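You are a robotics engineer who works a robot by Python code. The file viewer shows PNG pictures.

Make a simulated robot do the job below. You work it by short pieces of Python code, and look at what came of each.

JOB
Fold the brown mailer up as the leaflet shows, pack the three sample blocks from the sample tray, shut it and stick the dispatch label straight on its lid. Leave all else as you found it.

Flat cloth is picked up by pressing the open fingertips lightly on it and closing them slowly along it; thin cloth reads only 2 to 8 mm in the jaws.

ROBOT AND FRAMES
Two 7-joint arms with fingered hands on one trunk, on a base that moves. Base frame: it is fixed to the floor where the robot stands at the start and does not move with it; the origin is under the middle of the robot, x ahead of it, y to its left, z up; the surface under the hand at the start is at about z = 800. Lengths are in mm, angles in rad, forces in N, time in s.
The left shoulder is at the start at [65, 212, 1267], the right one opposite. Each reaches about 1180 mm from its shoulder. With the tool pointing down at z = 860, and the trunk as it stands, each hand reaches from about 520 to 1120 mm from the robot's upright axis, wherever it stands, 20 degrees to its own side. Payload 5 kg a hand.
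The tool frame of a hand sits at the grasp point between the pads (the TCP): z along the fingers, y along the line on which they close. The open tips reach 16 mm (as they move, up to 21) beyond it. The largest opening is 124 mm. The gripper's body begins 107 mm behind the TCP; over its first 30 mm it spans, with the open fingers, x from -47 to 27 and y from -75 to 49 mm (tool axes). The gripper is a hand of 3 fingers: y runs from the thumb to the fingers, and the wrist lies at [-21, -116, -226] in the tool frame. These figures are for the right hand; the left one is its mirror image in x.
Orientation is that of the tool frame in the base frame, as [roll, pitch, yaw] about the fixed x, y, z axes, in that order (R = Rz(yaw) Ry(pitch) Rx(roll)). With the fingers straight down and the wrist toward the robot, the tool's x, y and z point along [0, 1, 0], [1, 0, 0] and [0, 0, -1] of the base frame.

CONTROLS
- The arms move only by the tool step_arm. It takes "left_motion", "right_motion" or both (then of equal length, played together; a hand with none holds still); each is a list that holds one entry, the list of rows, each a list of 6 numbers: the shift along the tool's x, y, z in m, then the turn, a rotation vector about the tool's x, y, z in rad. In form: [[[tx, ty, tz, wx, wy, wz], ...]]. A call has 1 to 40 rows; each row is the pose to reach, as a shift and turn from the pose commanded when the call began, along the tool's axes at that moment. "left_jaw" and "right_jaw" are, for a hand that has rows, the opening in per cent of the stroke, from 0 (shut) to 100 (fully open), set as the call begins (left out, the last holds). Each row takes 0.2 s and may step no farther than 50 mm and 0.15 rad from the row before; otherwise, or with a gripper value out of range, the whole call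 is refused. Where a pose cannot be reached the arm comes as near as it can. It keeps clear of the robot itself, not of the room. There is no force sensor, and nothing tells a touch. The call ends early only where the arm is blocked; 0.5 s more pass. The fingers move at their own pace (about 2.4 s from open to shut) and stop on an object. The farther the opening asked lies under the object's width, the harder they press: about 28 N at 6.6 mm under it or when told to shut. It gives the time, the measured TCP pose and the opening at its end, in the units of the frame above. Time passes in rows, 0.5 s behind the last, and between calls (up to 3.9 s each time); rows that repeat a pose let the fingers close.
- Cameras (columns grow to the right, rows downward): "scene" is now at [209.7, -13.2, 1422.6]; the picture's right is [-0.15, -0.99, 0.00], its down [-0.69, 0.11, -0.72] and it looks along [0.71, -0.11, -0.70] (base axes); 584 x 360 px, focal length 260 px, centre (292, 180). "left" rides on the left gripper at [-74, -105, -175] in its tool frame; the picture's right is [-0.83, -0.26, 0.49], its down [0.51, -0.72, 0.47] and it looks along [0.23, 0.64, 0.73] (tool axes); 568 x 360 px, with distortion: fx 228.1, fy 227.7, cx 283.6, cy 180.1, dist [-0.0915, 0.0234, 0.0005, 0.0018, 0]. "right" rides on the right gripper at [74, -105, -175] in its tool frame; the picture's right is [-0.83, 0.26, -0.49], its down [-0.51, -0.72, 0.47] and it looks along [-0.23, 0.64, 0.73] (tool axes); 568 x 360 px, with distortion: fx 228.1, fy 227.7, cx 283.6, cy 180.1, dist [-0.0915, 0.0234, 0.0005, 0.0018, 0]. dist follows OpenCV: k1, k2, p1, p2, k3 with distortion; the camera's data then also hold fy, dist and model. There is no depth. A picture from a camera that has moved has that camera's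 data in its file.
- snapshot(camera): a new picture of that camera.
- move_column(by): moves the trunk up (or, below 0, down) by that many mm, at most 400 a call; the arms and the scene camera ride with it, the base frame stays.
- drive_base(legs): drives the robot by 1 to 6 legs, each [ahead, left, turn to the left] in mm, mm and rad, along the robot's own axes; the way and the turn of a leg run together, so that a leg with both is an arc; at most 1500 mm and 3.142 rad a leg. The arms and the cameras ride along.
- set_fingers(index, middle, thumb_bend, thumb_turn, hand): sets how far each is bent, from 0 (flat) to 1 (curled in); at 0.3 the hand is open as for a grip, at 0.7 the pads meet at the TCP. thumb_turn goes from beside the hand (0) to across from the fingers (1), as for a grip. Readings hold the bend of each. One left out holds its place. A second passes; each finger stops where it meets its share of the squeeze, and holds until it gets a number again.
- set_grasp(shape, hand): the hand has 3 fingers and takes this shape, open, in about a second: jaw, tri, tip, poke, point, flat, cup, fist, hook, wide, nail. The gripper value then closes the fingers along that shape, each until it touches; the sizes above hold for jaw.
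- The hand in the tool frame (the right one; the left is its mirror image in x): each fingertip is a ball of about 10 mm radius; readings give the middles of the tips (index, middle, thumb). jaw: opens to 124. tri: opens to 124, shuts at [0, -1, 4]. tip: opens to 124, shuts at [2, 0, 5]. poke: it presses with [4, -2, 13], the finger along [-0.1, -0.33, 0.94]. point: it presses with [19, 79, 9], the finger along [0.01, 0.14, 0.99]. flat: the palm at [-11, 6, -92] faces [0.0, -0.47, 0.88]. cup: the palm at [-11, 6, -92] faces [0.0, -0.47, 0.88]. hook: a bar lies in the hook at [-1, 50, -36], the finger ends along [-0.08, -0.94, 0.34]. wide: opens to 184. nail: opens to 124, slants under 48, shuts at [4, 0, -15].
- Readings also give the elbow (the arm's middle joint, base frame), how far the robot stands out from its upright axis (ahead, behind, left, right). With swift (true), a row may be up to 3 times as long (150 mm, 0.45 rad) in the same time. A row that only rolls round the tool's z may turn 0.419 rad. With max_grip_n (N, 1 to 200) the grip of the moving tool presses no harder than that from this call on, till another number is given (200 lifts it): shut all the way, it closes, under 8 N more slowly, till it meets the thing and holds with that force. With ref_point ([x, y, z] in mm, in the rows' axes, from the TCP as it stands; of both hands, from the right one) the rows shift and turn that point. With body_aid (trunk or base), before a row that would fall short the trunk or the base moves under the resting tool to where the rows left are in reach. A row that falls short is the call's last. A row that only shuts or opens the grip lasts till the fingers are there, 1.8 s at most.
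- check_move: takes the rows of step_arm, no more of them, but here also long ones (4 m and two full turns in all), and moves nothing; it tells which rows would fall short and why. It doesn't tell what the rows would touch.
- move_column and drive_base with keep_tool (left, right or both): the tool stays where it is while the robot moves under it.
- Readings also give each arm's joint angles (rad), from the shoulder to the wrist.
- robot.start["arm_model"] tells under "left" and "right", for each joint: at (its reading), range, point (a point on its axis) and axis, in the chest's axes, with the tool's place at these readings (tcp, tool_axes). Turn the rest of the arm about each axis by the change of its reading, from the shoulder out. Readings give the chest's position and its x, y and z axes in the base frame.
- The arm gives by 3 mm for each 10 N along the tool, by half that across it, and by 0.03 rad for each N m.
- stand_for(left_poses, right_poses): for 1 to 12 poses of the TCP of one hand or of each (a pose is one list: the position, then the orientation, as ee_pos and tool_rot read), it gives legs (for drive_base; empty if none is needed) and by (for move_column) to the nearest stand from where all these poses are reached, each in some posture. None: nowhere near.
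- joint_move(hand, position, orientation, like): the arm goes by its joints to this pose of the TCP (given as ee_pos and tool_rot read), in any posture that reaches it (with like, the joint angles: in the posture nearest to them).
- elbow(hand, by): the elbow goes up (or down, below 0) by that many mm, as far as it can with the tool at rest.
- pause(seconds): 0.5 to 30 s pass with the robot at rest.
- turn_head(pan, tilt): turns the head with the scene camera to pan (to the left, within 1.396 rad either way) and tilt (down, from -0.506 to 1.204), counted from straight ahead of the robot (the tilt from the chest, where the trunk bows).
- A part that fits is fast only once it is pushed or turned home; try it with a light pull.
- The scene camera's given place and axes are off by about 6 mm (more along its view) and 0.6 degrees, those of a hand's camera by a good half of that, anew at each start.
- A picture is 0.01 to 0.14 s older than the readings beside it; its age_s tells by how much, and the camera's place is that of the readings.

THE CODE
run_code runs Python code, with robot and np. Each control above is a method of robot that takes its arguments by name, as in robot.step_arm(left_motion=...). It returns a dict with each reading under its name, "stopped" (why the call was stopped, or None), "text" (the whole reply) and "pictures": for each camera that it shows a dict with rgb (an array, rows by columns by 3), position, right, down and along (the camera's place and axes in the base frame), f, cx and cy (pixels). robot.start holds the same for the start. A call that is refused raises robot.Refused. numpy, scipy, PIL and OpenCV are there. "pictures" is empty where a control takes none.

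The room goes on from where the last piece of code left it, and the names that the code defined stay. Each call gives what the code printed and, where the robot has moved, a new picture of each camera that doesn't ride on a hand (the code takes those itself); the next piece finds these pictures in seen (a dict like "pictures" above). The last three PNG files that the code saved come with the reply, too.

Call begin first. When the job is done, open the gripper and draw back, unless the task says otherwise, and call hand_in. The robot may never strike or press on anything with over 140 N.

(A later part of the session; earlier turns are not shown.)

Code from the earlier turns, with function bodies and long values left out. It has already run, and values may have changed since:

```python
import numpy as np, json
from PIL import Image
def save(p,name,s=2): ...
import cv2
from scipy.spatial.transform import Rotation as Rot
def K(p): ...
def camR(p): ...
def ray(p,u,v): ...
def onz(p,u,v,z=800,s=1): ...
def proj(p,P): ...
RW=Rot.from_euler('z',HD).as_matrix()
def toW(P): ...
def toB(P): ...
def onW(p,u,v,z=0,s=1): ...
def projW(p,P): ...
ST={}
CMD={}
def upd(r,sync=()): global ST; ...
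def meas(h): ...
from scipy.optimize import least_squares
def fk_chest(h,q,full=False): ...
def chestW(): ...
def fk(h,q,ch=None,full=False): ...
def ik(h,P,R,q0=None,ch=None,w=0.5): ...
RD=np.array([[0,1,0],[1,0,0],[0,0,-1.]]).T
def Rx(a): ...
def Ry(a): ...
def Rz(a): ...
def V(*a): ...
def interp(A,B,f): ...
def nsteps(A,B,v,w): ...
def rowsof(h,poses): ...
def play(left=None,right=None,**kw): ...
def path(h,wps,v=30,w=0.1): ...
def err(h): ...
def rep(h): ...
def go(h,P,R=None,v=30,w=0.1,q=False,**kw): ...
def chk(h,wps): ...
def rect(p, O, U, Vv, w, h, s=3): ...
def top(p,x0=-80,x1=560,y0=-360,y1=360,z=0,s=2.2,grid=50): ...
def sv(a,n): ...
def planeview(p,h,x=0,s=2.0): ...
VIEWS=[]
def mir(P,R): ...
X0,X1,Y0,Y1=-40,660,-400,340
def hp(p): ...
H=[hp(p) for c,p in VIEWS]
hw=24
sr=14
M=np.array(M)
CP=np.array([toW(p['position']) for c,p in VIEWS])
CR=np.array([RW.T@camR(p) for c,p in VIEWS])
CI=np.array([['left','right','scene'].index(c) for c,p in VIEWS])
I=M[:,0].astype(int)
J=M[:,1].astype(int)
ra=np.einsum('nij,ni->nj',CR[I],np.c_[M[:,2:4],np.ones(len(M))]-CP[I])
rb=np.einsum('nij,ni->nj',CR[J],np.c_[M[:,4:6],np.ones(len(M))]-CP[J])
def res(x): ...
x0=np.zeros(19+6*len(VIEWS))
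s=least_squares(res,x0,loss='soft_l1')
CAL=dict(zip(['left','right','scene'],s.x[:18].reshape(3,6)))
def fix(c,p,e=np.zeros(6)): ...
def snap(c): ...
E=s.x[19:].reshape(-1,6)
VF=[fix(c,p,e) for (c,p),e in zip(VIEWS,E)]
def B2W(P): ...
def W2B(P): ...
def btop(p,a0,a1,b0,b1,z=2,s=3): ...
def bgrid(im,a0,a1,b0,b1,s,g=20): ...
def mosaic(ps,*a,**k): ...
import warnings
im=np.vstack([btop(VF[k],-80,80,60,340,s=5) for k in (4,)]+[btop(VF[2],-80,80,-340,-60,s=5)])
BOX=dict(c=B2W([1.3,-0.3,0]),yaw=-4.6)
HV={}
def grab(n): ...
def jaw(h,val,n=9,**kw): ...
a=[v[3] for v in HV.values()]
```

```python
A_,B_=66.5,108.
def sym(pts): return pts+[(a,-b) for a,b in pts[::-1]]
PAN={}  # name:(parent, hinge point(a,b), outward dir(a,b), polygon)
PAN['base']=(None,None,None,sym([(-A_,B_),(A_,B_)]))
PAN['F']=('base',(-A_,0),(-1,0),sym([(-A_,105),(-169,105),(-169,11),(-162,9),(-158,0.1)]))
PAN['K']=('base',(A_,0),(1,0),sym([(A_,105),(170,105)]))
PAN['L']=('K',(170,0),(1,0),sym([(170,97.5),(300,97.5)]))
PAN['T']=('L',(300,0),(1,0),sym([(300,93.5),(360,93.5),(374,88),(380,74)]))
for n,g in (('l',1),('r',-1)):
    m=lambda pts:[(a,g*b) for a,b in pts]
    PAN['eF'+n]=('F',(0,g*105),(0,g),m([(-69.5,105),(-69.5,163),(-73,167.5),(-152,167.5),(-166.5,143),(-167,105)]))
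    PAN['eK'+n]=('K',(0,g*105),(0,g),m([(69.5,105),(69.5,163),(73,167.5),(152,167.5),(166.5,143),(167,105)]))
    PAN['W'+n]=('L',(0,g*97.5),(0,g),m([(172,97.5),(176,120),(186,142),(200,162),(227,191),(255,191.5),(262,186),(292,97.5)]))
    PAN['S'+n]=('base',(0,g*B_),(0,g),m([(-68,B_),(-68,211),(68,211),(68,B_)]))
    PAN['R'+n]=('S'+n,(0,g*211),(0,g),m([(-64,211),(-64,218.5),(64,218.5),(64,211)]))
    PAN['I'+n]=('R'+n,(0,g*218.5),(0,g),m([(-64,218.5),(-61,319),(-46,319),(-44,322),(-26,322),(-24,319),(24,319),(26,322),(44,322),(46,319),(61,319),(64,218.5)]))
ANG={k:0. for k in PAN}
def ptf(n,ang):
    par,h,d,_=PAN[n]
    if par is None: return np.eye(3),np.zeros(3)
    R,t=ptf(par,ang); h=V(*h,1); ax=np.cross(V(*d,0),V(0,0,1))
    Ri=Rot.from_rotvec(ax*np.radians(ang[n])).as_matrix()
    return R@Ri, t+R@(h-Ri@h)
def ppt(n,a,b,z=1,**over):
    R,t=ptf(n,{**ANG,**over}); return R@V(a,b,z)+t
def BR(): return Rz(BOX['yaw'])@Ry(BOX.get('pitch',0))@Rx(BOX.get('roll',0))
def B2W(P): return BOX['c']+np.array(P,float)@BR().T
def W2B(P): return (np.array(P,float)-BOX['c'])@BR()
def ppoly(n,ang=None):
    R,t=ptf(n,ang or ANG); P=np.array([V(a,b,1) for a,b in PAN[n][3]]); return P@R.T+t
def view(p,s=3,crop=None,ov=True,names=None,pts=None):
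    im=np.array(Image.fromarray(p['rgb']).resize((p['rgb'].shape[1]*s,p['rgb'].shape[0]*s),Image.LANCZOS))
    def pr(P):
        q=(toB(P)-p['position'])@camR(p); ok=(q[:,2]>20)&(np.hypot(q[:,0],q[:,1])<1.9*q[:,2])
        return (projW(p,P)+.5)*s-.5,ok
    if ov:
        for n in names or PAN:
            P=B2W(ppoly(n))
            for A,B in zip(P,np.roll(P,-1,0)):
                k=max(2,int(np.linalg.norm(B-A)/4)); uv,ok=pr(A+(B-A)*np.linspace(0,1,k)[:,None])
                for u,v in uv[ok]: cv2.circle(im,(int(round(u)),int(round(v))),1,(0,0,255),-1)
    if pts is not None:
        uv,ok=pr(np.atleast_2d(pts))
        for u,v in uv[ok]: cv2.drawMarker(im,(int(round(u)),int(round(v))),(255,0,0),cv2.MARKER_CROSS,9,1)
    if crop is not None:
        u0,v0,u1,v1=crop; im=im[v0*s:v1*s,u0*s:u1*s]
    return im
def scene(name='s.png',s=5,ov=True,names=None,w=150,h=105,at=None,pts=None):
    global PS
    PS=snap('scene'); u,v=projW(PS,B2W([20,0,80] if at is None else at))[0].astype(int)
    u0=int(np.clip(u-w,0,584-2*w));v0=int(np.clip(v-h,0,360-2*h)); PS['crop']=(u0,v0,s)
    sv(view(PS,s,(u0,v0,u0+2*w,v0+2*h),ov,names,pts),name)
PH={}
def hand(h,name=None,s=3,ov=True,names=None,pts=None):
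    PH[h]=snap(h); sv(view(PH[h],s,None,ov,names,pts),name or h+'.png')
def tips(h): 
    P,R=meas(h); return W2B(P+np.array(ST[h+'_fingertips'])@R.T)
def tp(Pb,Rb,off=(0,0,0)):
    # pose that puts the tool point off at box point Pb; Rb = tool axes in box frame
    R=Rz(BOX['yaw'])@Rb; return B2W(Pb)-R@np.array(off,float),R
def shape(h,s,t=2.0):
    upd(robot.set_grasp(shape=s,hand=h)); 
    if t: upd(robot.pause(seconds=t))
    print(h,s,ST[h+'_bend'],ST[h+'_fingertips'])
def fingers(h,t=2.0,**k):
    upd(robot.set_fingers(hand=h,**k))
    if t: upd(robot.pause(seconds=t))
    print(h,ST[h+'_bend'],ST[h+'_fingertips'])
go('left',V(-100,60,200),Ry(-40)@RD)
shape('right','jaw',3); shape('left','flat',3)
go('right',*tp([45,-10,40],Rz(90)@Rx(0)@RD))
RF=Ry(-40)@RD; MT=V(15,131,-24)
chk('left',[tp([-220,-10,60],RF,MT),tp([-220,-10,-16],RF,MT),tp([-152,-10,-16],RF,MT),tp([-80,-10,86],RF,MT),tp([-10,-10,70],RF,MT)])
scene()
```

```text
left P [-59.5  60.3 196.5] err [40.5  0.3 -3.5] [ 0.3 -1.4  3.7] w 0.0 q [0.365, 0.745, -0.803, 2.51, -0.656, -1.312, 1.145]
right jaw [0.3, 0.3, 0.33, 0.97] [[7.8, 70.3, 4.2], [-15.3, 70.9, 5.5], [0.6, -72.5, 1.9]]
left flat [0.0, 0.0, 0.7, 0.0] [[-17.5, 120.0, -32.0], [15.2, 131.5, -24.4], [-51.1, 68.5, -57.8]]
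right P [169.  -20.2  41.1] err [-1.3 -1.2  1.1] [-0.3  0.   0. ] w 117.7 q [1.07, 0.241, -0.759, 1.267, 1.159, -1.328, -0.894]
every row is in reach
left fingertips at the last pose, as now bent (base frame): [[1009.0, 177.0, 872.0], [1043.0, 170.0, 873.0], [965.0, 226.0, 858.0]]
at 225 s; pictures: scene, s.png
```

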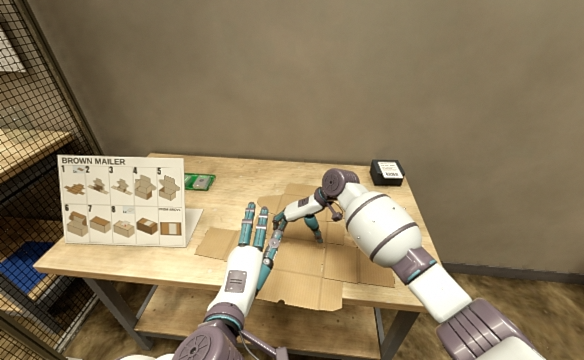

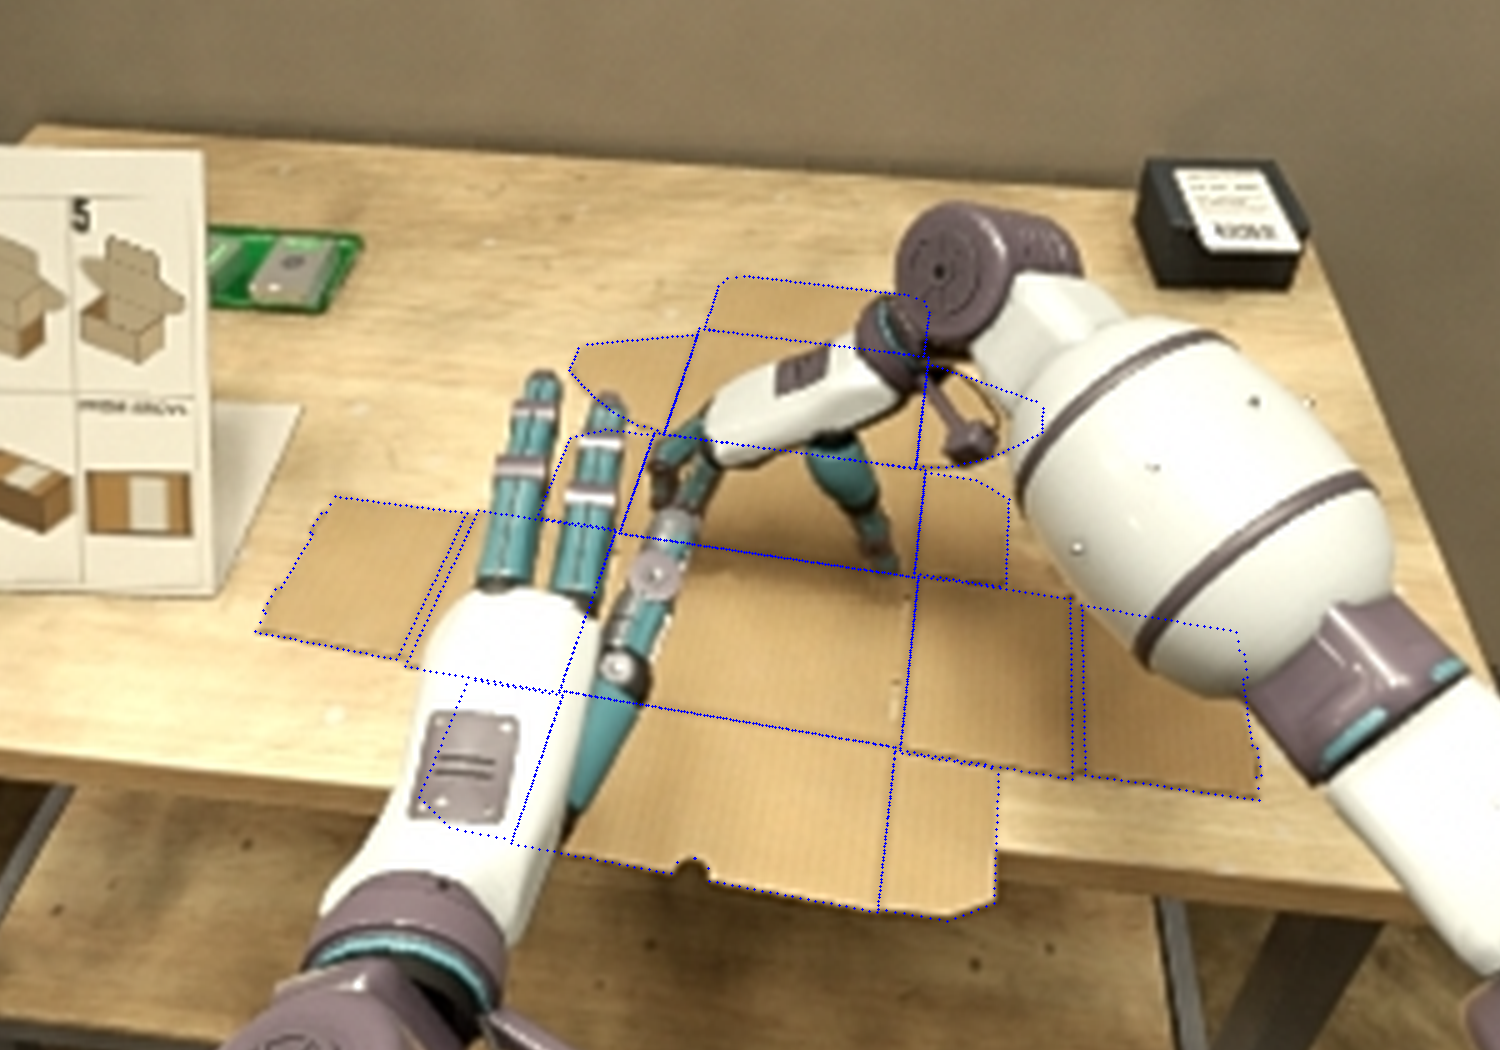

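```python
print(meas('left')[0])
r=upd(robot.step_arm(left_motion=[[[0,0,0.005,0,0,0]]]))
print(r['text']); print(meas('left')[0])
print(toW(ST['right_elbow']),toW(ST['left_elbow']))
```

```text
[-59.2  60.8 196.9]
time_s: 227.7
left_ee_pos: [1059.4, 398.3, 992.8]
left_tool_rot: [2.419, -0.006, 0.263]
left_grip_width: 0.1
left_shape: flat
left_bend: [0.0, 0.0, 0.7, 0.0]
left_fingertips: [[-17.5, 120.0, -32.0], [15.2, 131.5, -24.4], [-51.1, 68.5, -57.8]]
left_joint angles: [0.367, 0.747, -0.799, 2.501, -0.654, -1.304, 1.148]
left_elbow: [1354.3, 896.0, 968.5]
right_ee_pos: [1022.7, 161.0, 841.1]
right_tool_rot: [-3.138, -0.001, 1.688]
right_grip_width: 117.7
right_shape: jaw
right_bend: [0.3, 0.3, 0.33, 0.97]
right_fingertips: [[7.8, 70.3, 4.2], [-15.3, 70.9, 5.5], [0.6, -72.5, 1.9]]
right_joint angles: [1.07, 0.241, -0.759, 1.267, 1.159, -1.328, -0.895]
right_elbow: [608.7, 450.4, 1018.6]
left joints allow a turn about the tool's z of: [0.175, -2.094]
trunk travel left (down, up): [-519.0, 44.0]
robot x, y, heading: [824.0, 888.4, -1.37]
stands out: [820.0, 260.0, 611.0, 397.0]
chest position: [830.0, 867.3, 1339.8]
chest axes: [[0.1895, -0.9403, -0.2827], [0.9803, 0.1975, -0.0001], [0.0559, -0.2771, 0.9592]]
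head pan, tilt: [0.099, 0.649]
[-56.4  61.5 192.8]
[-195.2 -370.4  218.6] [-487.2  447.6  168.5]
at 228 s; pictures: scene
```

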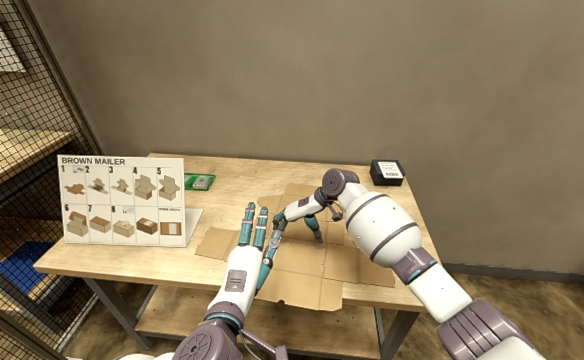

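```python
KEYS=set(robot.start.keys())
def play(left=None,right=None,**kw):
    seq={h:s for h,s in (('left',left),('right',right)) if s}
    n=max(len(s) for s in seq.values())
    for h in seq: seq[h]=list(seq[h])+[seq[h][-1]]*(n-len(seq[h]))
    for i in range(0,n,40):
        a={h+'_motion':rowsof(h,s[i:i+40]) for h,s in seq.items()}
        r=robot.step_arm(**a,**kw); upd(r)
        for h,s in seq.items(): CMD[h]=s[i:i+40][-1]
        ex=[l for l in r['text'].split('\n') if l.split(':')[0] not in KEYS and 'allow a turn' not in l]
        if ex: print('NOTE',ex)
        if r['stopped'] or any('short' in l for l in ex):
            for h in seq: CMD[h]=meas(h)
            raise RuntimeError('move ended early')
        for h in seq:
            e=err(h)
            if np.linalg.norm(e[0])>12 or np.linalg.norm(e[1])>5:
                print(h,'BIG ERR',e,r['text']); raise RuntimeError('big error')
    return True
CMD['left']=meas('left')
play(left=path('left',[tp([-150,20,150],RF,MT),tp([-220,-10,60],RF,MT),tp([-220,-10,-20],RF,MT)]))
rep('left');print(tips('left'))
Rh=Rx(1.2)@Rz(90)@RD
for z in (22,19,17,15.5,14):
    go('right',*tp([45,-10,z],Rh),v=10); print(z,tips('right')[:,2])
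scene()
```

```text
left P [-179.7   -6.4 -118.5] err [ 0.  -0.5  4.1] [-0.3 -0.2 -0.1] w 0.1 q [0.089, 0.641, -1.028, 1.939, -1.347, -0.979, 1.77]
[[-233.2  -41.9  -15.4]
 [-220.2   -9.9  -15.1]
 [-289.9  -76.2  -29.9]]
right P [169.7 -20.9  21.9] err [-0.7 -1.9 -0.1] [-0.   0.1 -0.1] w 117.7 q [1.051, 0.236, -0.749, 1.232, 1.175, -1.297, -0.939]
22 [19.2 17.8 18.5]
right P [169.8 -20.4  18.7] err [-0.6 -1.4 -0.3] [ 0.1  0.1 -0. ] w 117.7 q [1.049, 0.234, -0.749, 1.229, 1.173, -1.293, -0.944]
19 [16.1 14.8 15.2]
right P [170.5 -20.7  17.8] err [ 0.2 -1.7  0.8] [ 0.1  0.1 -0. ] w 117.7 q [1.049, 0.232, -0.749, 1.222, 1.175, -1.292, -0.949]
17 [15.2 13.9 14.3]
right P [171.4 -21.3  17. ] err [ 1.1 -2.3  1.5] [ 0.2 -0.  -0. ] w 117.6 q [1.047, 0.232, -0.749, 1.222, 1.175, -1.288, -0.951]
15.5 [14.5 13.2 13.6]
right P [171.5 -21.4  16.6] err [ 1.2 -2.4  2.6] [ 0.4 -0.2 -0.1] w 118.1 q [1.045, 0.232, -0.747, 1.222, 1.176, -1.286, -0.953]
14 [14.3 14.  12.9]
at 236 s; pictures: scene, s.png
```

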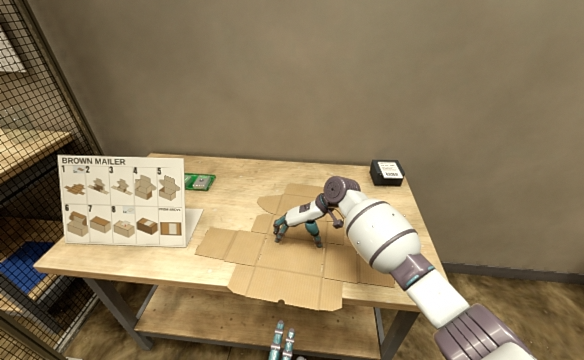

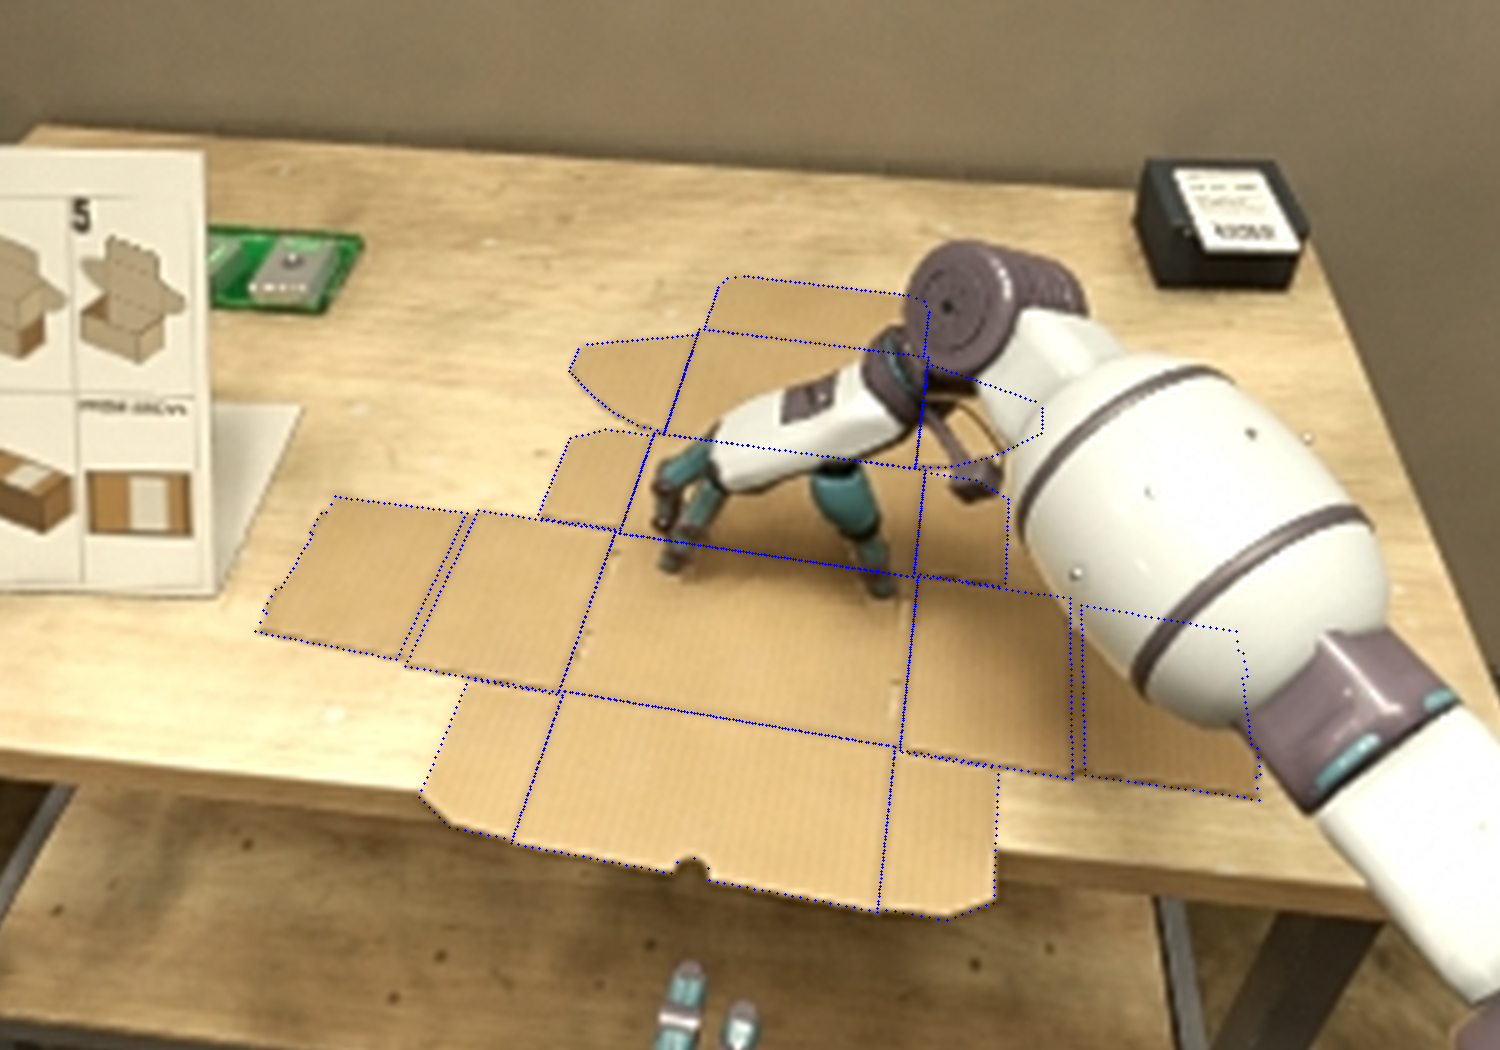

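```python
def arc(n,a,b,ths,z=-10,**o): return [ppt(n,a,b,z,**{**o,n:t}) for t in ths]
def tgo(h,pts,Rb,off,v=15,**kw):
    play(**{h:path(h,[tp(P,Rb,off) for P in pts],v=v)},**kw); 
    e=err(h); print(h,'err',e[0],e[1],'tips',tips(h).round(0).tolist())
CMD['left']=meas('left')
tgo('left',[V(-150,-28,-18)],RF,MT)
tgo('left',arc('F',-150,-28,range(0,61,6)),RF,MT,v=10)
ANG['F']=60
scene('a.png')
tgo('left',arc('F',-150,-28,range(54,5,-6)),RF,MT,v=10)
scene('b.png')
hand('left')
```

```text
left err [ 2.9 -3.7 -2.7] [-0.2  0.  -0.1] tips [[-160.0, -63.0, -20.0], [-147.0, -31.0, -20.0], [-216.0, -97.0, -35.0]]
left err [ 0.3 -3.3 -2. ] [ 0.2 -0.1  0. ] tips [[-130.0, -63.0, 66.0], [-118.0, -32.0, 63.0], [-187.0, -98.0, 51.0]]
left err [ 1.6 -2.5 -1.9] [ 0.2  0.2 -0.1] tips [[-161.0, -63.0, -3.0], [-148.0, -31.0, -4.0], [-218.0, -97.0, -18.0]]
at 244 s; pictures: scene, a.png, b.png, left.png
```

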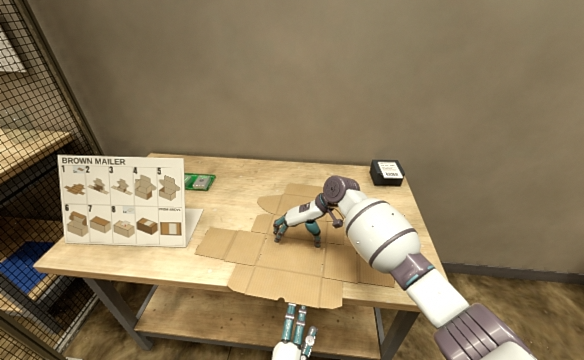

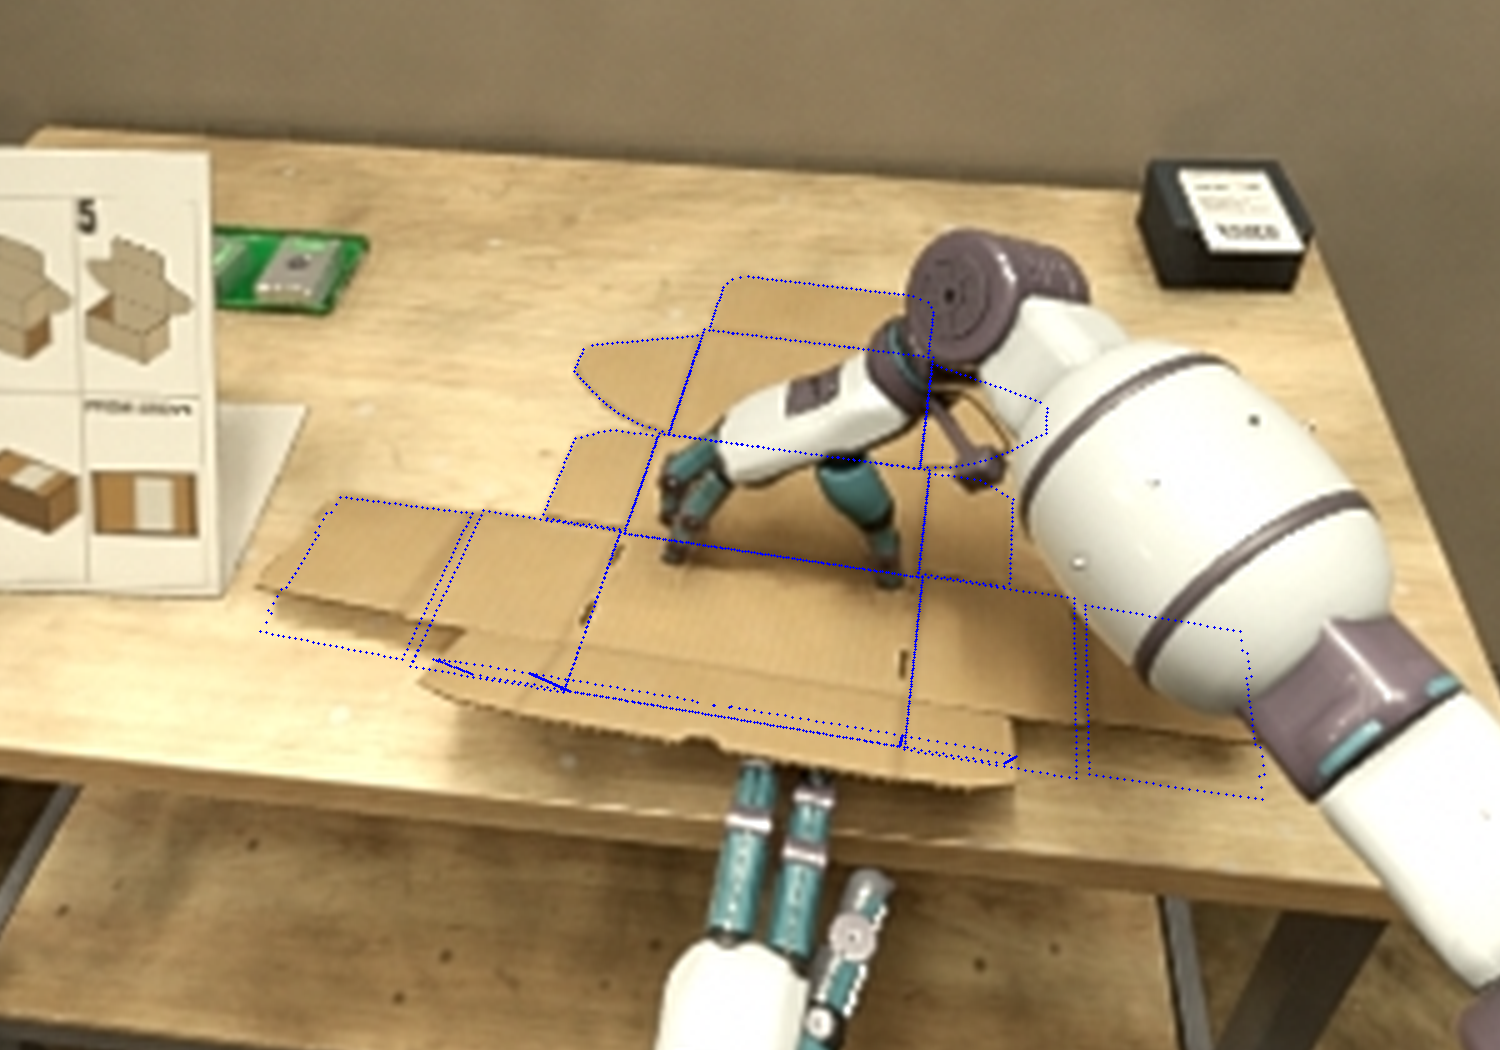

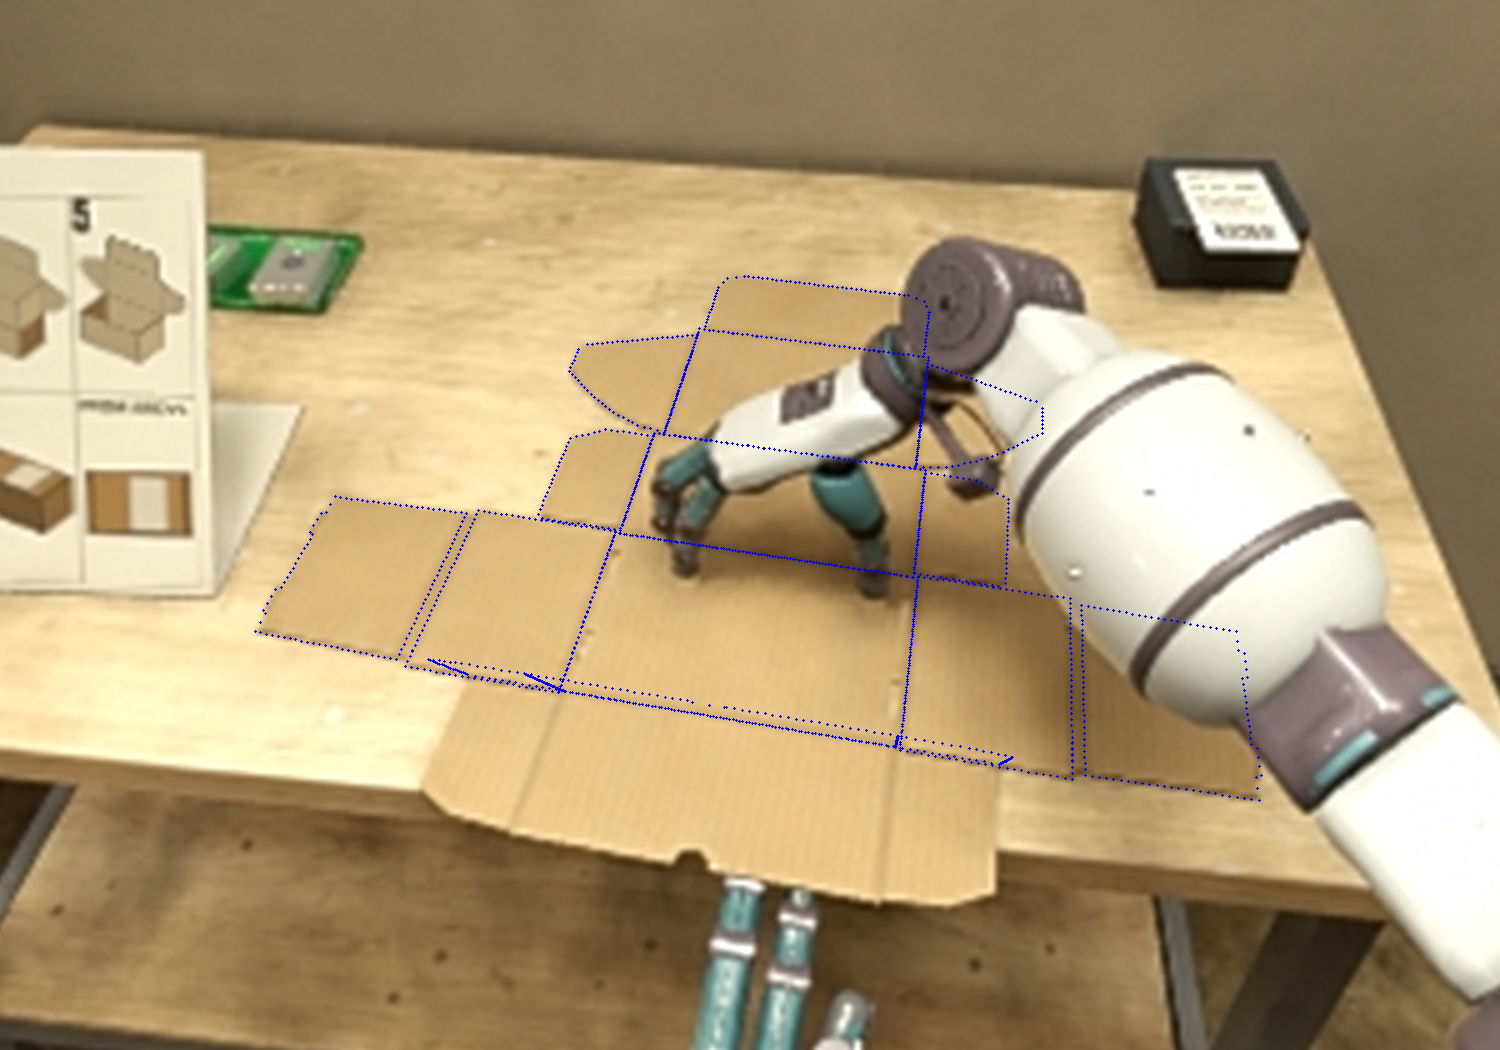

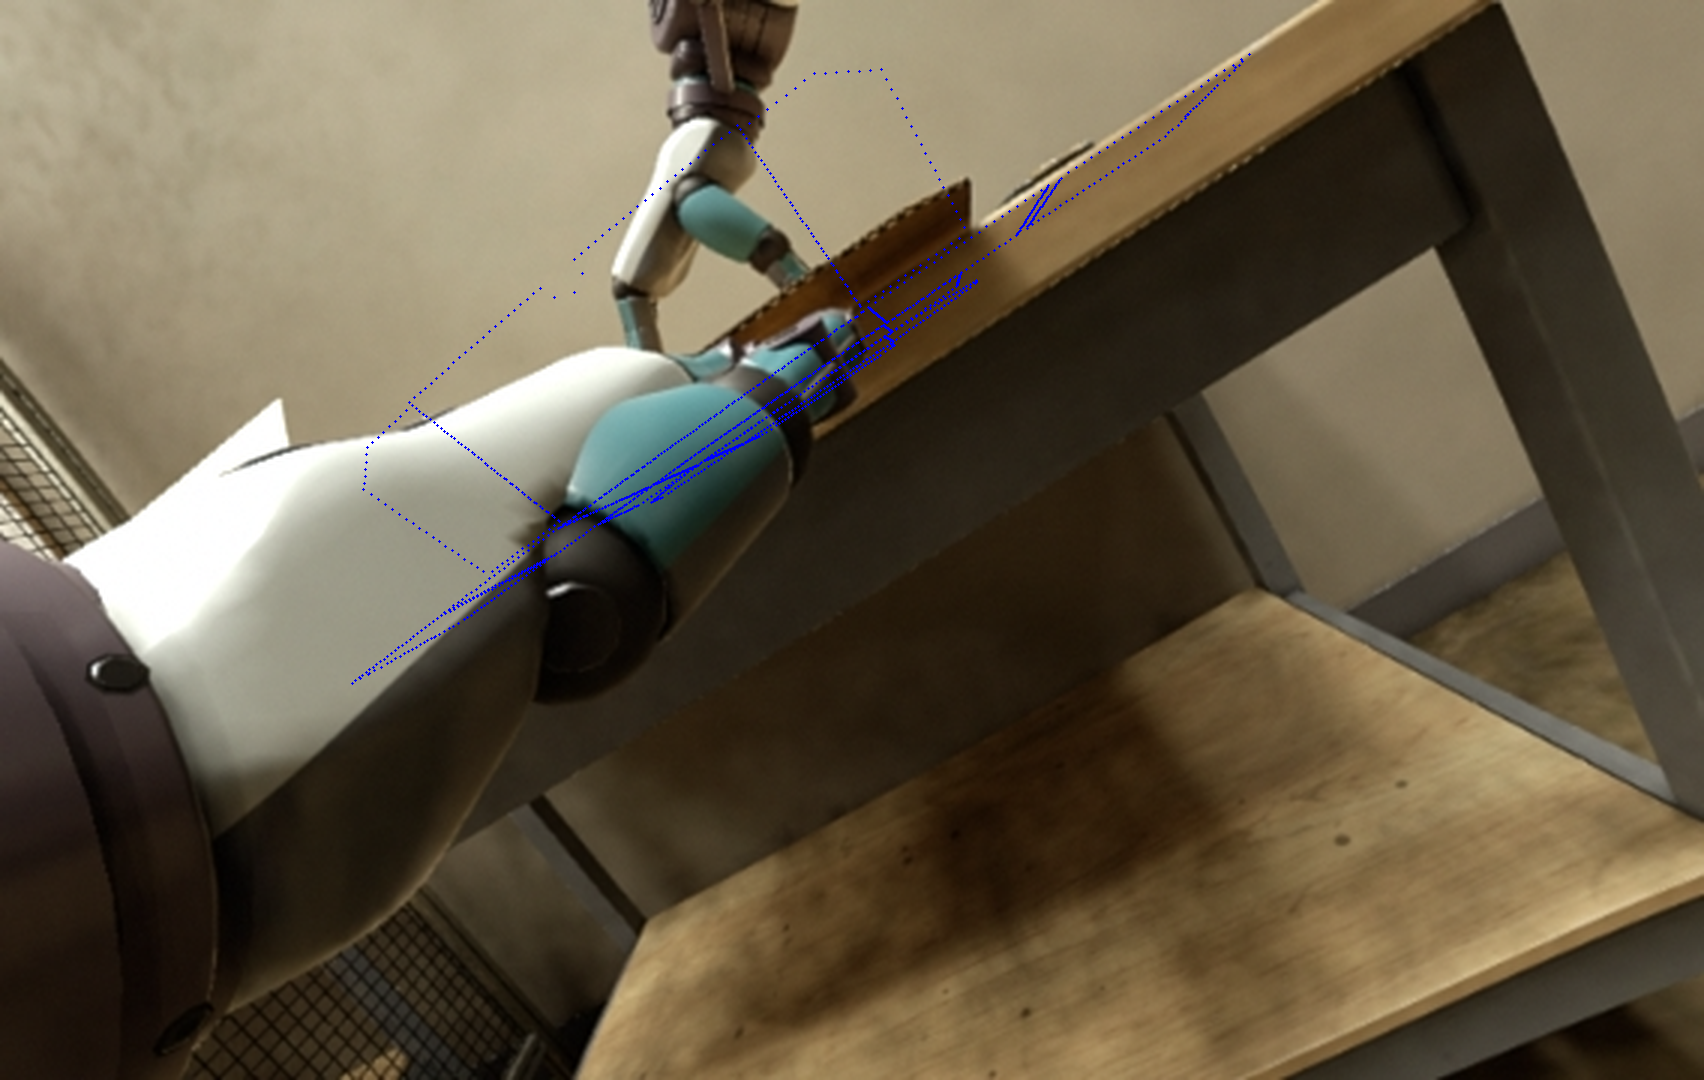

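```python
go('right',*tp([45,-10,45],Rh))
shape('right','tip',2)
Rh=Ry(25)@Rx(0.6)@Rz(90)@RD
OFF=V(0,0,3)
go('right',*tp([-25,-5,40],Rh,OFF))
for z in (17,14,11,9):
    go('right',*tp([-25,-5,z],Rh,OFF),v=10); print(z,tips('right').round(1).tolist())
tgo('left',arc('F',-150,-28,range(6,61,6)),RF,MT,v=10)
rep('right')
scene('a.png'); hand('right')
```

```text
right P [170.3 -20.8  45. ] err [-0.  -1.9  0. ] [-0.1  0.1  0.1] w 115.6 q [1.063, 0.243, -0.742, 1.267, 1.175, -1.325, -0.908]
right tip [0.31, 0.93, 0.33, 0.97] [[0.4, 67.0, 4.5], [-12.7, -4.3, -56.9], [1.1, -71.8, 1.7]]
right P [101.6 -10.9  41.5] err [-0.6 -2.4 -1.2] [-0.1  0.1 -0.2] w 114.8 q [1.077, 0.18, -0.716, 1.121, 1.361, -1.567, -0.763]
right P [100.6  -9.4  18.8] err [-1.6 -0.9 -0.9] [-0.1  0.1 -0.2] w 114.8 q [1.065, 0.171, -0.721, 1.08, 1.351, -1.548, -0.799]
17 [[-27.0, 60.9, 15.4], [10.3, -11.0, 64.9], [-27.6, -77.9, 17.2]]
right P [102.4  -8.5  16.6] err [ 0.2  0.  -0.1] [-0.1  0.1 -0.2] w 114.8 q [1.065, 0.168, -0.721, 1.073, 1.349, -1.545, -0.803]
14 [[-25.2, 62.1, 13.2], [12.0, -9.9, 62.7], [-25.9, -76.8, 15.0]]
right P [102.4 -10.5  15. ] err [ 0.2 -2.   1.3] [-0.2 -0.  -0.1] w 124.0 q [1.065, 0.166, -0.723, 1.068, 1.347, -1.543, -0.806]
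11 [[-24.1, 63.0, 12.8], [12.1, -11.9, 61.2], [-24.2, -79.0, 13.6]]
right P [103.7  -9.5  13.7] err [ 1.5 -1.   2. ] [-0.4  0.  -0.2] w 124.0 q [1.068, 0.164, -0.724, 1.061, 1.346, -1.543, -0.808]
9 [[-22.9, 64.9, 11.0], [13.4, -10.6, 59.9], [-24.3, -77.8, 11.9]]
left err [ 1.  -0.8 -1.6] [ 0.1  0.2 -0.1] tips [[-129.0, -61.0, 66.0], [-116.0, -28.0, 70.0], [-186.0, -95.0, 52.0]]
right P [104.9 -10.6  16.1] err [ 2.7 -2.1  4.4] [-1.1 -0.2 -0. ] w 116.5 q [1.073, 0.162, -0.73, 1.059, 1.34, -1.546, -0.805]
at 258 s; pictures: scene, a.png, right.png
```

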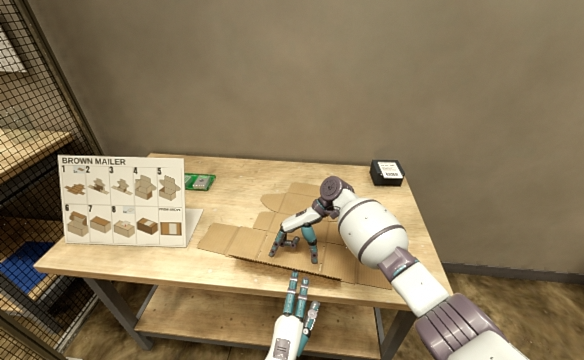

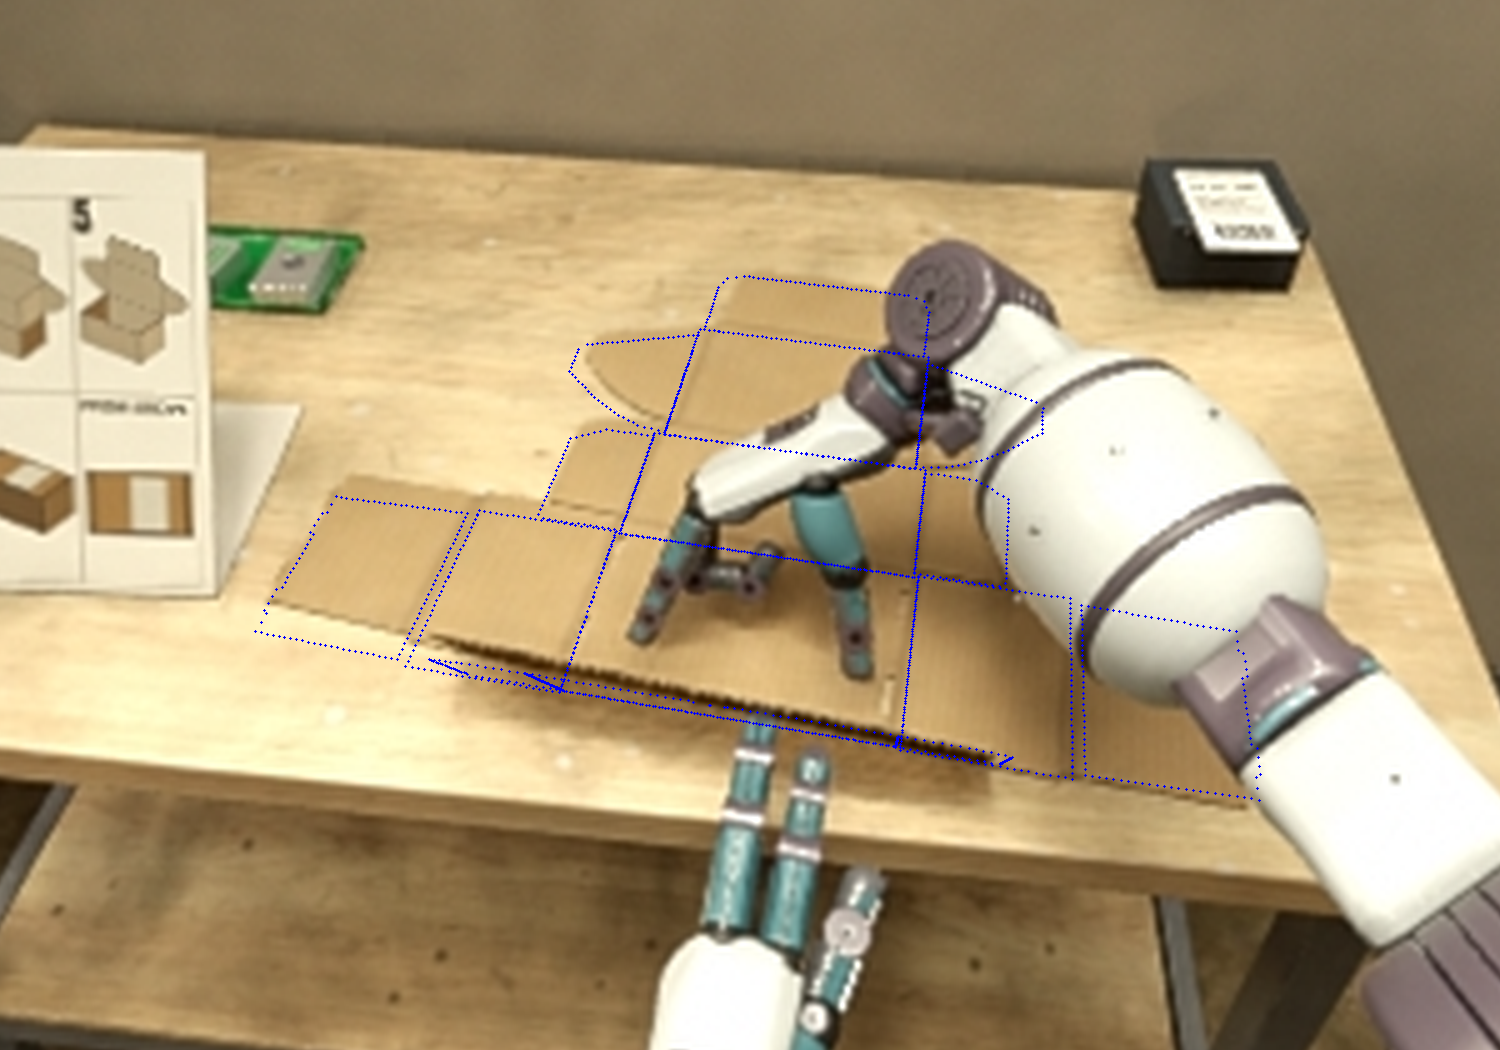

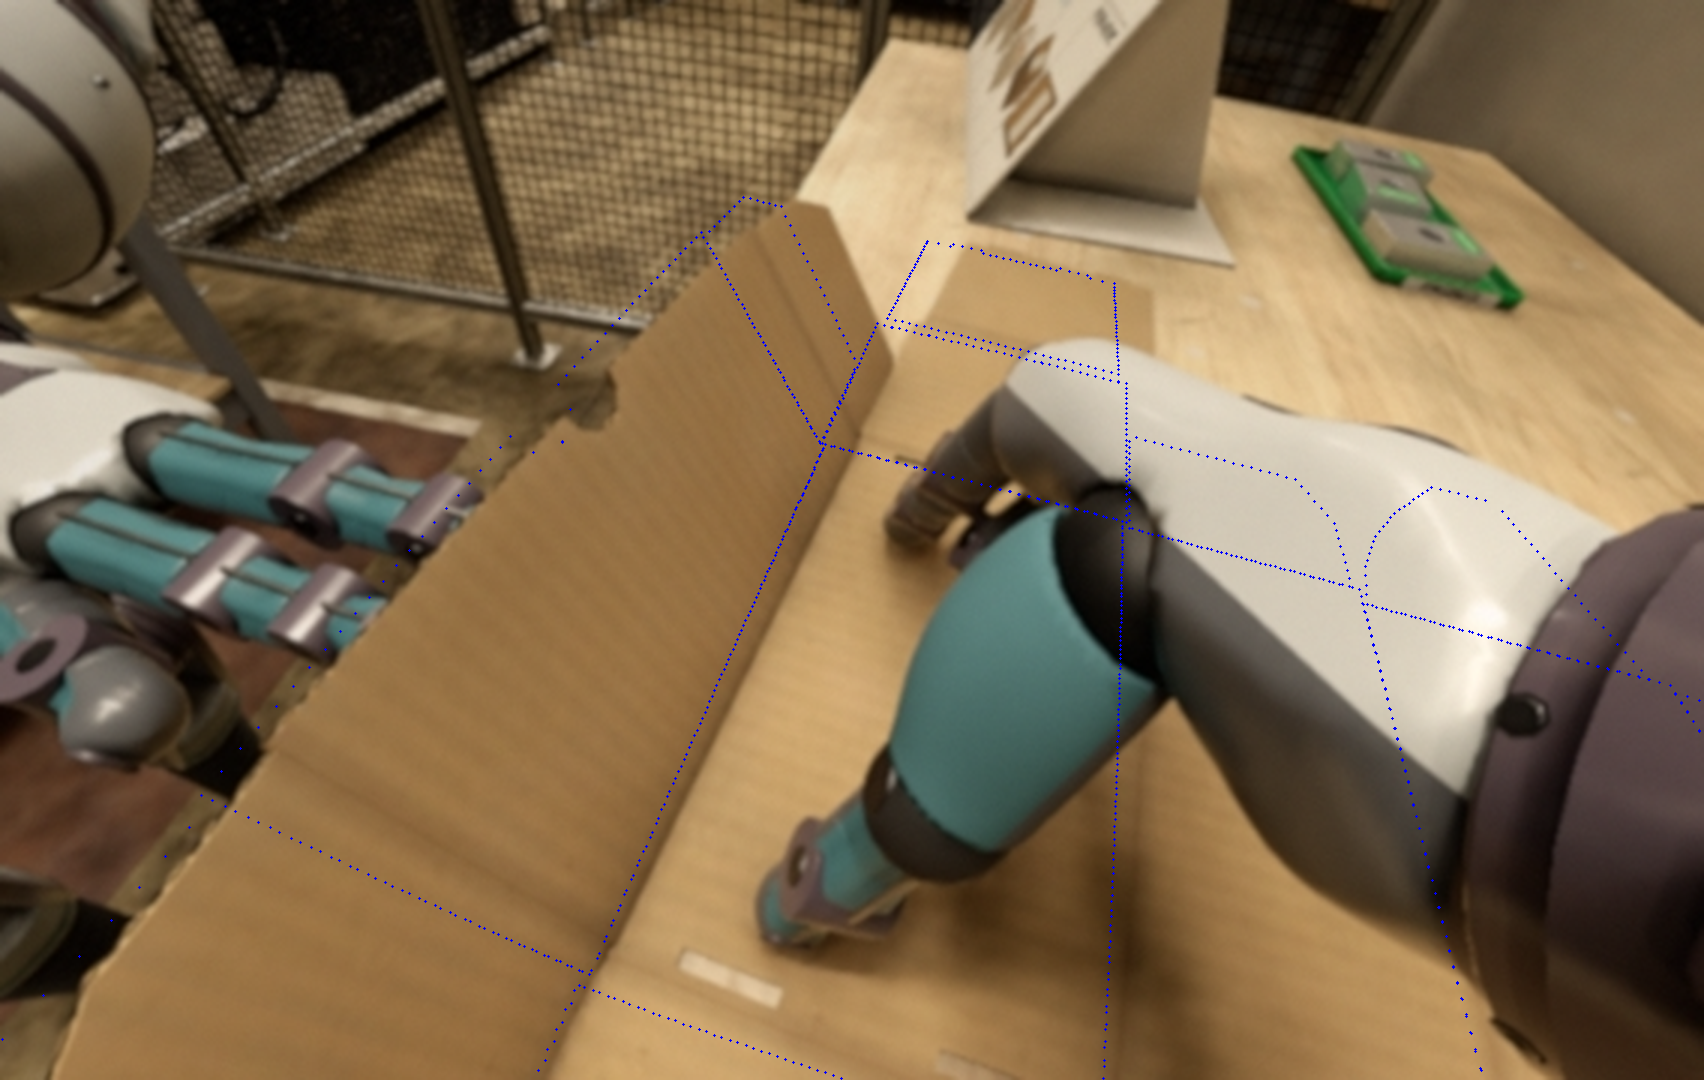

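```python
def fit(obs,free,pose=('x','y','yaw'),apply=True):
    # obs: list of (picture, scale or None(for scene crop), [(panel,a,b,u,v),...])
    B0=dict(BOX);B0['c']=BOX['c'].copy();A0=dict(ANG)
    def setp(x):
        BOX.update(B0);BOX['c']=B0['c'].copy();ANG.update(A0)
        for k,d in zip(pose,x):
            if k in 'xyz': BOX['c']['xyz'.index(k)]+=d
            else: BOX[k]=B0.get(k,0)+d
        for k,d in zip(free,x[len(pose):]): ANG[k]=A0[k]+d
    def f(x):
        setp(x);out=[]
        for p,s,pts in obs:
            u0,v0=0,0
            if s is None: u0,v0,s_=p['crop']
            else: s_=s
            for n,a,b,u,v in pts:
                uv=projW(p,B2W(ppt(n,a,b,1)))[0]
                out+=[uv[0]-((u+.5)/s_-.5+u0),uv[1]-((v+.5)/s_-.5+v0)]
        return np.r_[out,x*0.003]
    r=least_squares(f,np.zeros(len(pose)+len(free)),loss='soft_l1');res=f(r.x)
    print('res px',res[:-len(r.x)].round(1));print('BOX',{k:np.round(v,1) for k,v in BOX.items()},{k:round(ANG[k],1) for k in free})
    if not apply: setp(r.x*0)
fit([(PH['right'],3,[('base',-35,-102,731,980),('Il',61,319,1153,293),('Il',-61,319,968,250),('F',-169,11,612,372),('F',-169,-11,567,425),('eFl',-152,167.5,829,208)]),
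     (PS,None,[('Il',61,319,349,477),('Il',-61,319,270,601),('base',-35,-102,888,697),('Wl',227,191,582,356)])],['F','eFl'])
tgo('left',arc('F',-148,-20,range(66,101,5)),RF,MT,v=10)
rep('right')
scene('a.png'); hand('right','b.png',s=2)
tgo('left',arc('F',-148,-20,range(95,14,-8)),RF,MT,v=10)
hand('right','c.png',s=2)
```

```text
res px [ 0.3  1.9  0.1  0.  -0.2 -1.6  0.  -0.3 -0.3 -1.7 -0.2 -0.7  0.3 -1.1 -0.9 -0.4 -0.2 -0.6  0.7  0.2]
BOX {'c': array([136.1,  -2.6,   0. ]), 'yaw': np.float64(-7.5)} {'F': np.float64(60.6), 'eFl': np.float64(-0.2)}
left err [ 3.7 -3.3 -2.4] [ 0.2 -0.   0.1] tips [[-78.0, -55.0, 81.0], [-64.0, -22.0, 79.0], [-134.0, -89.0, 66.0]]
right P [105.1 -10.7  16.4] err [ 2.9 -2.1  4.7] [-1.1 -0.1  0.1] w 116.5 q [1.075, 0.162, -0.73, 1.056, 1.342, -1.548, -0.808]
left err [ 2.7 -1.6 -3.3] [0.1 0.1 0. ] tips [[-158.0, -53.0, 8.0], [-145.0, -21.0, 8.0], [-215.0, -87.0, -6.0]]
at 269 s; pictures: scene, a.png, b.png, c.png
```

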